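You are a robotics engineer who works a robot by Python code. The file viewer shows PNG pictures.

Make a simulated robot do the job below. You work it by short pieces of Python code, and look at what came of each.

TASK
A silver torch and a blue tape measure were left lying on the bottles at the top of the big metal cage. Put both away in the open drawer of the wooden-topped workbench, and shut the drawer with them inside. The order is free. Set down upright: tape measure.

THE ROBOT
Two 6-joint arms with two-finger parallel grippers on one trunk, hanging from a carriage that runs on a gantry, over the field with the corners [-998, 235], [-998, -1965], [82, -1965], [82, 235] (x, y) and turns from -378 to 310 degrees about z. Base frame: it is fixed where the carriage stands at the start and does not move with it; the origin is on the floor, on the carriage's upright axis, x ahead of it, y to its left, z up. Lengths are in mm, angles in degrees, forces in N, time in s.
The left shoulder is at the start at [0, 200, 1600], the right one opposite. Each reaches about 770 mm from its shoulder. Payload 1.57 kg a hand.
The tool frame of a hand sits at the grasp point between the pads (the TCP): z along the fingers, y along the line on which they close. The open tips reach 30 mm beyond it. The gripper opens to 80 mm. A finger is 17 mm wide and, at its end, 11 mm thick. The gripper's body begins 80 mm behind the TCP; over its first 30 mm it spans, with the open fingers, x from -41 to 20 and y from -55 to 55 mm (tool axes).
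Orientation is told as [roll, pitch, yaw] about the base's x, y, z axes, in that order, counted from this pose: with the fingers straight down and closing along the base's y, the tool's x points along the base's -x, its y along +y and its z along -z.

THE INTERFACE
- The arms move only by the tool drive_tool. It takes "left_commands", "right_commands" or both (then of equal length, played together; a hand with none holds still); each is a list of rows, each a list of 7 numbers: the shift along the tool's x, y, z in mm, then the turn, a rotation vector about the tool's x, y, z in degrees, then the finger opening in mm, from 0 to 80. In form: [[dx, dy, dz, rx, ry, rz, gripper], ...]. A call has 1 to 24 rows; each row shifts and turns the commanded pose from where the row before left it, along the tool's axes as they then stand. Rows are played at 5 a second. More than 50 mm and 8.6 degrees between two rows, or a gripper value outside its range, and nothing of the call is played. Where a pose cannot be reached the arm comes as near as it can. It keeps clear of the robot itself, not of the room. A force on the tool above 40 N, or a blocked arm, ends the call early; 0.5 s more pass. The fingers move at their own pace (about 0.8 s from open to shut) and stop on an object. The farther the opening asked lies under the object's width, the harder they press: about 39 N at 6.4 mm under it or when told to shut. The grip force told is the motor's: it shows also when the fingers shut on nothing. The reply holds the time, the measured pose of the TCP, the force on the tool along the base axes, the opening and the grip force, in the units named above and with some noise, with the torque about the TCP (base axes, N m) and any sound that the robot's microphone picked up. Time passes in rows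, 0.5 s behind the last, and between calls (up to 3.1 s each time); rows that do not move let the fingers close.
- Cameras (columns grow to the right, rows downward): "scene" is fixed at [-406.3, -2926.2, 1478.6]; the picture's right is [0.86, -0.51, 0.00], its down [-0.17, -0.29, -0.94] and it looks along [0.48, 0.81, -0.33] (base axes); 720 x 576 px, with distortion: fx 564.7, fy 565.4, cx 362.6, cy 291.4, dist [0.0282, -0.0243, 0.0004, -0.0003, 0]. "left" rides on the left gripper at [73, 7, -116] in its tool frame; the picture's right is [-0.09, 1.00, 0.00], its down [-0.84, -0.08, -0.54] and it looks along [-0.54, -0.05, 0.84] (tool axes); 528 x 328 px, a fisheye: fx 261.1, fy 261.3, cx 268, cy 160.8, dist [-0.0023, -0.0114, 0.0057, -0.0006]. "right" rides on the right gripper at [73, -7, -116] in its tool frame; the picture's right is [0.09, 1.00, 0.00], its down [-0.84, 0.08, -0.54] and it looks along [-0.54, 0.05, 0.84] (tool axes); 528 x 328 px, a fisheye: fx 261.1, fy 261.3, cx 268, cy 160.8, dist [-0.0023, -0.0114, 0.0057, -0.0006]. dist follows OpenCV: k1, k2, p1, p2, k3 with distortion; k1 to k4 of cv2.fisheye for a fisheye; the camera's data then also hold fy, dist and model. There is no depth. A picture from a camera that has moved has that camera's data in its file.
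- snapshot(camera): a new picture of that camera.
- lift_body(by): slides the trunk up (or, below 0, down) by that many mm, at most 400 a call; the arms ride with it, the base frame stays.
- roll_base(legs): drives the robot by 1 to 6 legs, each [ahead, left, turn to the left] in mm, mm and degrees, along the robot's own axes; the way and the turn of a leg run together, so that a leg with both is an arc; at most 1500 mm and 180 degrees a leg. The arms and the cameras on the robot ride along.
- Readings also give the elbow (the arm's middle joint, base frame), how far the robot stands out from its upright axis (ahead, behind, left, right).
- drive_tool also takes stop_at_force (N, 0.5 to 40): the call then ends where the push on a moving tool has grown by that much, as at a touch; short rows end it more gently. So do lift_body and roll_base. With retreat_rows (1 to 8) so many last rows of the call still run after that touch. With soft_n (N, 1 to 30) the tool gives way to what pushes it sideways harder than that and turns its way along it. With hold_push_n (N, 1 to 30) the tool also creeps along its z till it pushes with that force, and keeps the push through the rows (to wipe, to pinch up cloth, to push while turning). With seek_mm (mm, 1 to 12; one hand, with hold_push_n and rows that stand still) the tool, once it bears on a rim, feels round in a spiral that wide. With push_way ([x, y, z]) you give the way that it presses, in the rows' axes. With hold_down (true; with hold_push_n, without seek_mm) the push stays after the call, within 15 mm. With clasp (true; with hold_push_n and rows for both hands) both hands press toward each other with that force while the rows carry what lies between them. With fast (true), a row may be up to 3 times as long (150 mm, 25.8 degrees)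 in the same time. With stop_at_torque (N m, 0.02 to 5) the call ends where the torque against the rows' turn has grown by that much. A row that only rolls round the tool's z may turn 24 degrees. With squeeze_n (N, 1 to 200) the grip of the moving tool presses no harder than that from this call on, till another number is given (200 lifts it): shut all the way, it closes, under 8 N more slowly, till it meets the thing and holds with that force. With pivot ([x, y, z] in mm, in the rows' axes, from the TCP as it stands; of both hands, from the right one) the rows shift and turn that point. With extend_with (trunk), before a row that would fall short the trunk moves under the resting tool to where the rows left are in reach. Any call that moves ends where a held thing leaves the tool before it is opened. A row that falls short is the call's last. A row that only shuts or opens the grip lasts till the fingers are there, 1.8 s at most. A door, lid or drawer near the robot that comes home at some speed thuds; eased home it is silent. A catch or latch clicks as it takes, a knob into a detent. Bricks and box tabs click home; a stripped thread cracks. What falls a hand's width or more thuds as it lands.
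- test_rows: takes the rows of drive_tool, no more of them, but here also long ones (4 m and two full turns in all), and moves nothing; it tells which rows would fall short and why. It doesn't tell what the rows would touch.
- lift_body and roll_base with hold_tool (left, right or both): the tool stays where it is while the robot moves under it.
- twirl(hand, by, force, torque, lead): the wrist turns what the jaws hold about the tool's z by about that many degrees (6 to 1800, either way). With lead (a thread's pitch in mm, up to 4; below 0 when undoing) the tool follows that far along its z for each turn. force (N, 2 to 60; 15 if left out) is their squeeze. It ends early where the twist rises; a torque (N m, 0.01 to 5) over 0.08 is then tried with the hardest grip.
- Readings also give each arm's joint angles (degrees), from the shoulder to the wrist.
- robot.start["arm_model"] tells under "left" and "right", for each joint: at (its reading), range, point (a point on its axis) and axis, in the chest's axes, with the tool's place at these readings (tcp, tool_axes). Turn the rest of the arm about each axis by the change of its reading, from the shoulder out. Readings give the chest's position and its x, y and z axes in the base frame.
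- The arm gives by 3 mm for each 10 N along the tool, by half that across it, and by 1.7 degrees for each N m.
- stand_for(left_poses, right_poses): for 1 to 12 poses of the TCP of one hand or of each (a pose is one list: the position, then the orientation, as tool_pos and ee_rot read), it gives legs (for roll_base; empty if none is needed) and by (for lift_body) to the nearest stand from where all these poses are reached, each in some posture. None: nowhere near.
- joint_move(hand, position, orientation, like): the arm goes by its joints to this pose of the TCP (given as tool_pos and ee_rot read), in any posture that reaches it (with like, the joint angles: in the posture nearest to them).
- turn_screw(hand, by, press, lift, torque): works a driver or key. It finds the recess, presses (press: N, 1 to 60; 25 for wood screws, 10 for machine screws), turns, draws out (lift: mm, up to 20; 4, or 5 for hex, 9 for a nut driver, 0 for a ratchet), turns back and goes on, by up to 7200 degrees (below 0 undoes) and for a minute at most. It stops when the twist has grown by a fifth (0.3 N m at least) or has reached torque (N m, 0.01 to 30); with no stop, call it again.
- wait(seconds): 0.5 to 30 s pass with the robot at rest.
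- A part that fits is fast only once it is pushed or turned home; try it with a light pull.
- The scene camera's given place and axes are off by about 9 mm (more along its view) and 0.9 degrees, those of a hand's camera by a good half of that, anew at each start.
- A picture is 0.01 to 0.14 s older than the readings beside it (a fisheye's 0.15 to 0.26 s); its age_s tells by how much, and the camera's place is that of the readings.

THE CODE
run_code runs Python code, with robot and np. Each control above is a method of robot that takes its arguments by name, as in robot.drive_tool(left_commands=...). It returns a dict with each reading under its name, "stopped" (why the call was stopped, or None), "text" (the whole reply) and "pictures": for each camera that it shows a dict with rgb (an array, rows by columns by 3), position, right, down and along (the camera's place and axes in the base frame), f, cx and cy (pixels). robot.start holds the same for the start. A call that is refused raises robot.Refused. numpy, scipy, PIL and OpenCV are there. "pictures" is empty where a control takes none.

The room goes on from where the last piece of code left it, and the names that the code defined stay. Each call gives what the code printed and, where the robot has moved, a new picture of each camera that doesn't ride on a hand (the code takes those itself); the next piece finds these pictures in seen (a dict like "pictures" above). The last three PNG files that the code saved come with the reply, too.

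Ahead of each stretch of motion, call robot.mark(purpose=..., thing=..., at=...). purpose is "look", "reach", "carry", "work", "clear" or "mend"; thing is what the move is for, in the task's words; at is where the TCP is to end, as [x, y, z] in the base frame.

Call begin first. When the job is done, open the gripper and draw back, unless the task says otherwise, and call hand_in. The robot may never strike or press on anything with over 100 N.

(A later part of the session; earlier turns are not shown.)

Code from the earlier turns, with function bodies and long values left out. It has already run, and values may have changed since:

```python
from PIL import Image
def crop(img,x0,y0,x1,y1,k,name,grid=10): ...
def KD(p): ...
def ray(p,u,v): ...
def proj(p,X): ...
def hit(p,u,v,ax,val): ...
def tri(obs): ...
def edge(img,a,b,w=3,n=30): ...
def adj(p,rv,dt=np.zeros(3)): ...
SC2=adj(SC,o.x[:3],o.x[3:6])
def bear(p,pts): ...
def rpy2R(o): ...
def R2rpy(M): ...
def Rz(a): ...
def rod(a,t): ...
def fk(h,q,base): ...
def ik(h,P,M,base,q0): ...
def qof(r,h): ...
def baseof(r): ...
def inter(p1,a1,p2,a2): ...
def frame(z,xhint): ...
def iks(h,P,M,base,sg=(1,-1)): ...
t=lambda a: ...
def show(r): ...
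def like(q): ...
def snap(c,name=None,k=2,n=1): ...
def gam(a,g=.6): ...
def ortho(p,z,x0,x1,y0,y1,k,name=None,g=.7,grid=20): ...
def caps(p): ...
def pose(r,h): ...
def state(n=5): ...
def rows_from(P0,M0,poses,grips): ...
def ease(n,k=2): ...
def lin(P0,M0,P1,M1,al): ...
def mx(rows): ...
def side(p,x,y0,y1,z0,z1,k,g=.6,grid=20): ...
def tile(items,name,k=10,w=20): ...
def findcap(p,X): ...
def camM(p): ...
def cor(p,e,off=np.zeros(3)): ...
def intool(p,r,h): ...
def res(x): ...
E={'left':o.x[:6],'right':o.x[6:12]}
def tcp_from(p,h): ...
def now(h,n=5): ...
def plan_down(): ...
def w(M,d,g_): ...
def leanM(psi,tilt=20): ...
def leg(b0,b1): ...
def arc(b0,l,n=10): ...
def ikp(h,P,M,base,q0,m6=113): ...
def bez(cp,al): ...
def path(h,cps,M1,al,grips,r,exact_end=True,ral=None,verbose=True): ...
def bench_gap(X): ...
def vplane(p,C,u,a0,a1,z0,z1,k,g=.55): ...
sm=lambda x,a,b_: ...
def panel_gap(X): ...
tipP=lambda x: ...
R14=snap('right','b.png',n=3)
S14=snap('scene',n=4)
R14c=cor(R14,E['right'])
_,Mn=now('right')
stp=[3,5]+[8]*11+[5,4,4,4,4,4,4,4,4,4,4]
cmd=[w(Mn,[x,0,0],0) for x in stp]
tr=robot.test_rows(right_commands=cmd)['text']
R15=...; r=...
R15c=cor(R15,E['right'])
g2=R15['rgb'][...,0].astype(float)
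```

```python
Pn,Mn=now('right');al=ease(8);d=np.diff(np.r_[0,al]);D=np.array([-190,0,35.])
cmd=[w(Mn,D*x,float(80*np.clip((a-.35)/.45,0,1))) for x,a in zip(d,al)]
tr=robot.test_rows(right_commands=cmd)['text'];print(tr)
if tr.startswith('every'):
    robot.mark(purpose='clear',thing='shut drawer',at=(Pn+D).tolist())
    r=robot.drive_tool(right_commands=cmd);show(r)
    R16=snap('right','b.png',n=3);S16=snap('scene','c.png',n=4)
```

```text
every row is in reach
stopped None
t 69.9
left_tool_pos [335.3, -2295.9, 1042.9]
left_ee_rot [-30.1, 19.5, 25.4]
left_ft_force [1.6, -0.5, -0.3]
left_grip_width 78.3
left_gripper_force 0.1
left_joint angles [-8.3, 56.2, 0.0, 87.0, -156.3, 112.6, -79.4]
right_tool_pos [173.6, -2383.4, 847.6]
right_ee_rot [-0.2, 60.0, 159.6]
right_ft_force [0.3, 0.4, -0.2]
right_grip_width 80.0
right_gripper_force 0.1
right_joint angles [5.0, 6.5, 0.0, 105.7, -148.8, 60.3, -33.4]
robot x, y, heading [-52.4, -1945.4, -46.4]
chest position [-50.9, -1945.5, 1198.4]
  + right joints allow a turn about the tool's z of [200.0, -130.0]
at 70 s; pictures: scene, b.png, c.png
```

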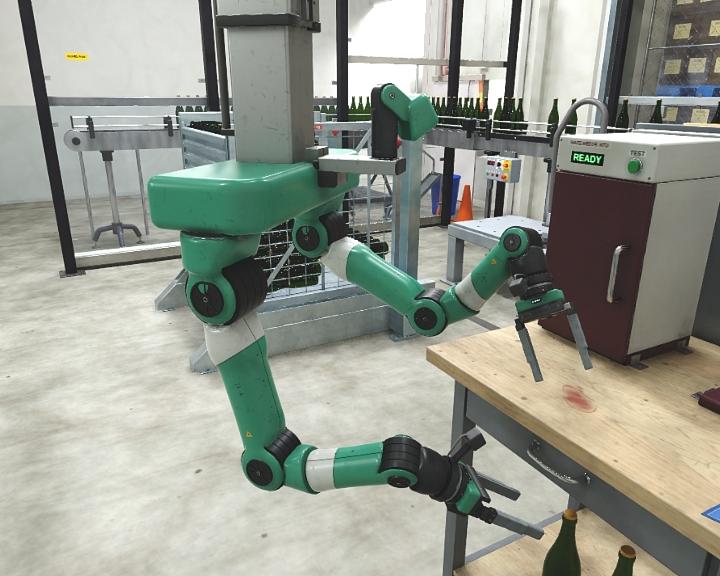

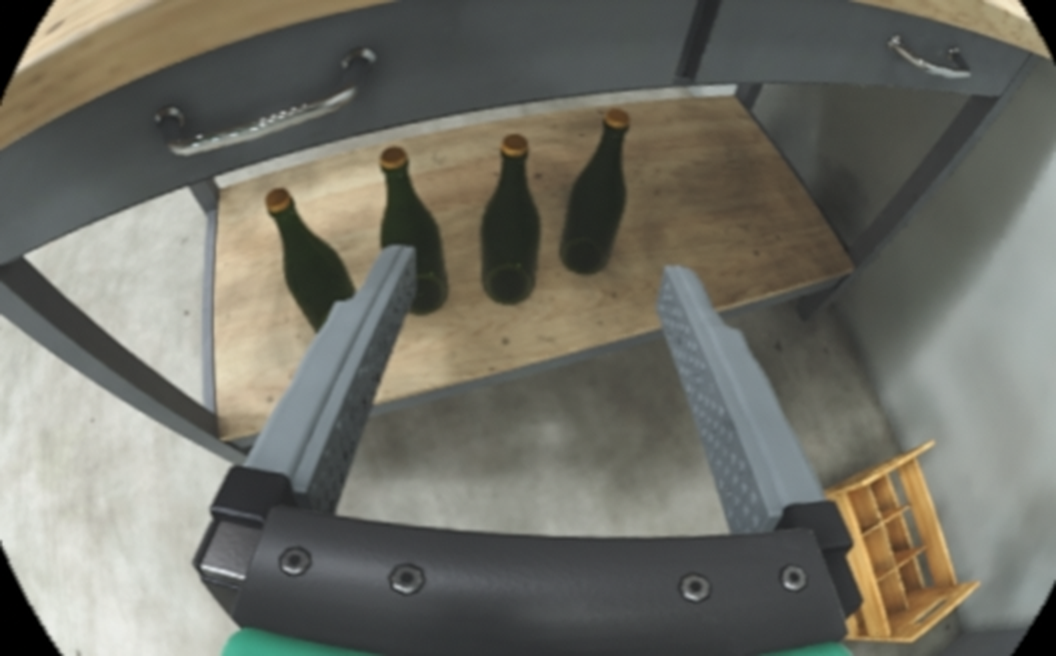

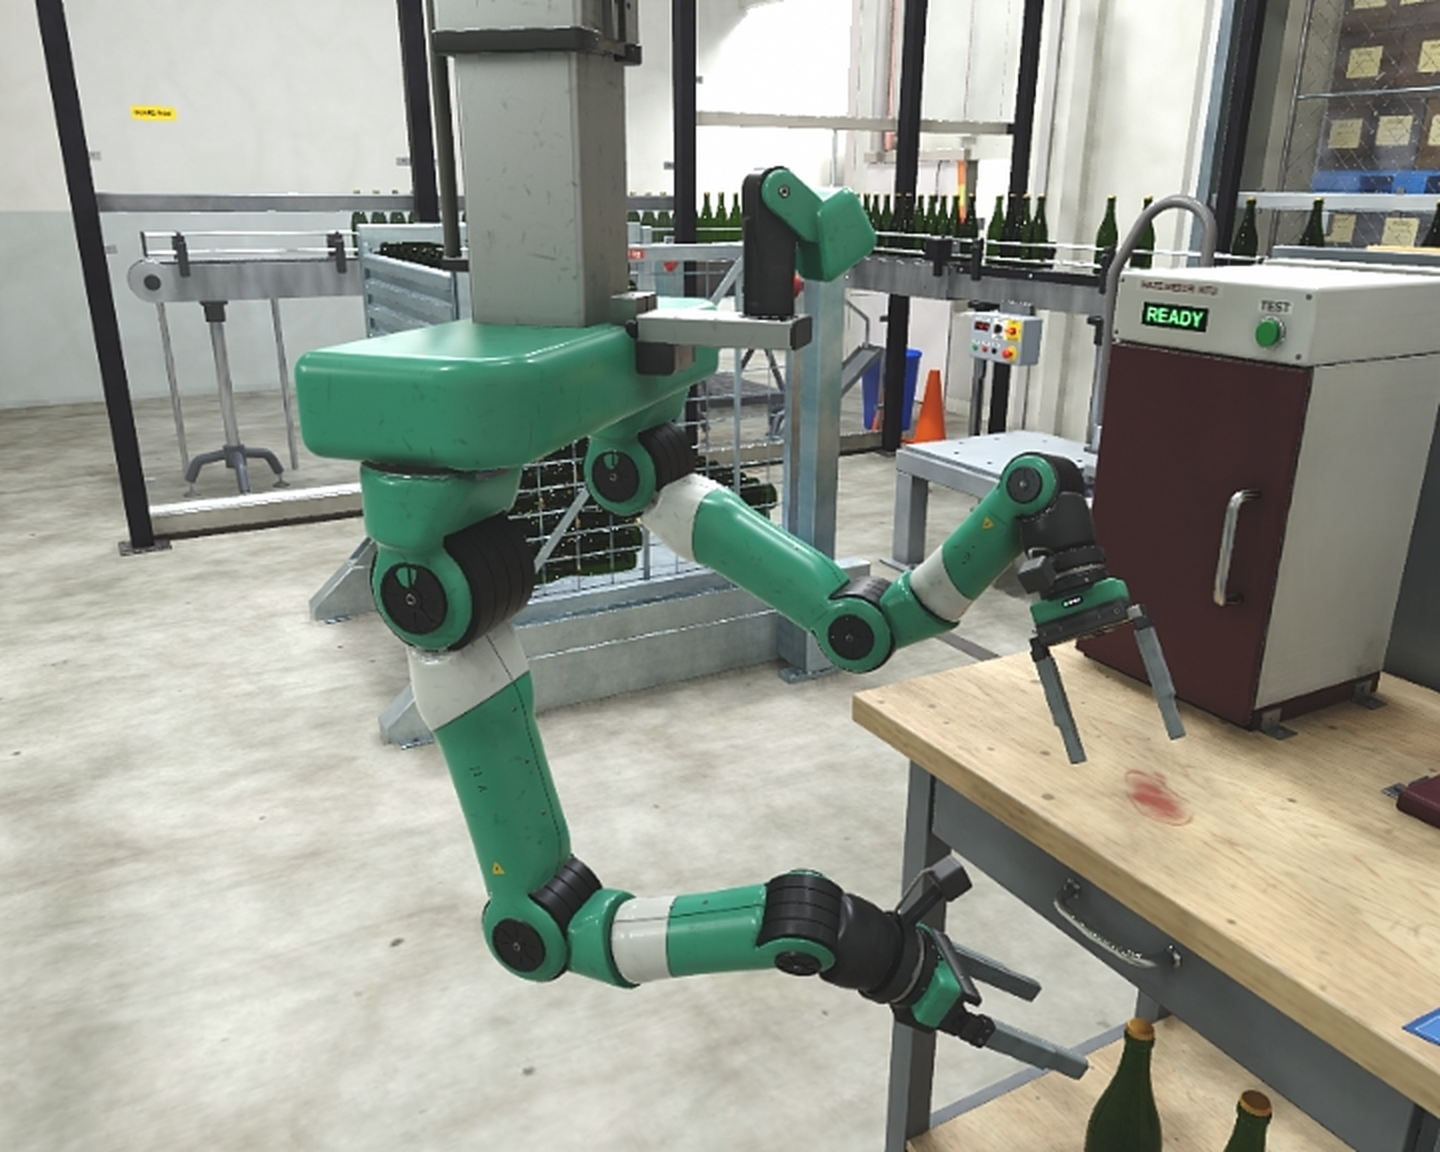

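Request:
hand_in()

```text
Handed in.
```

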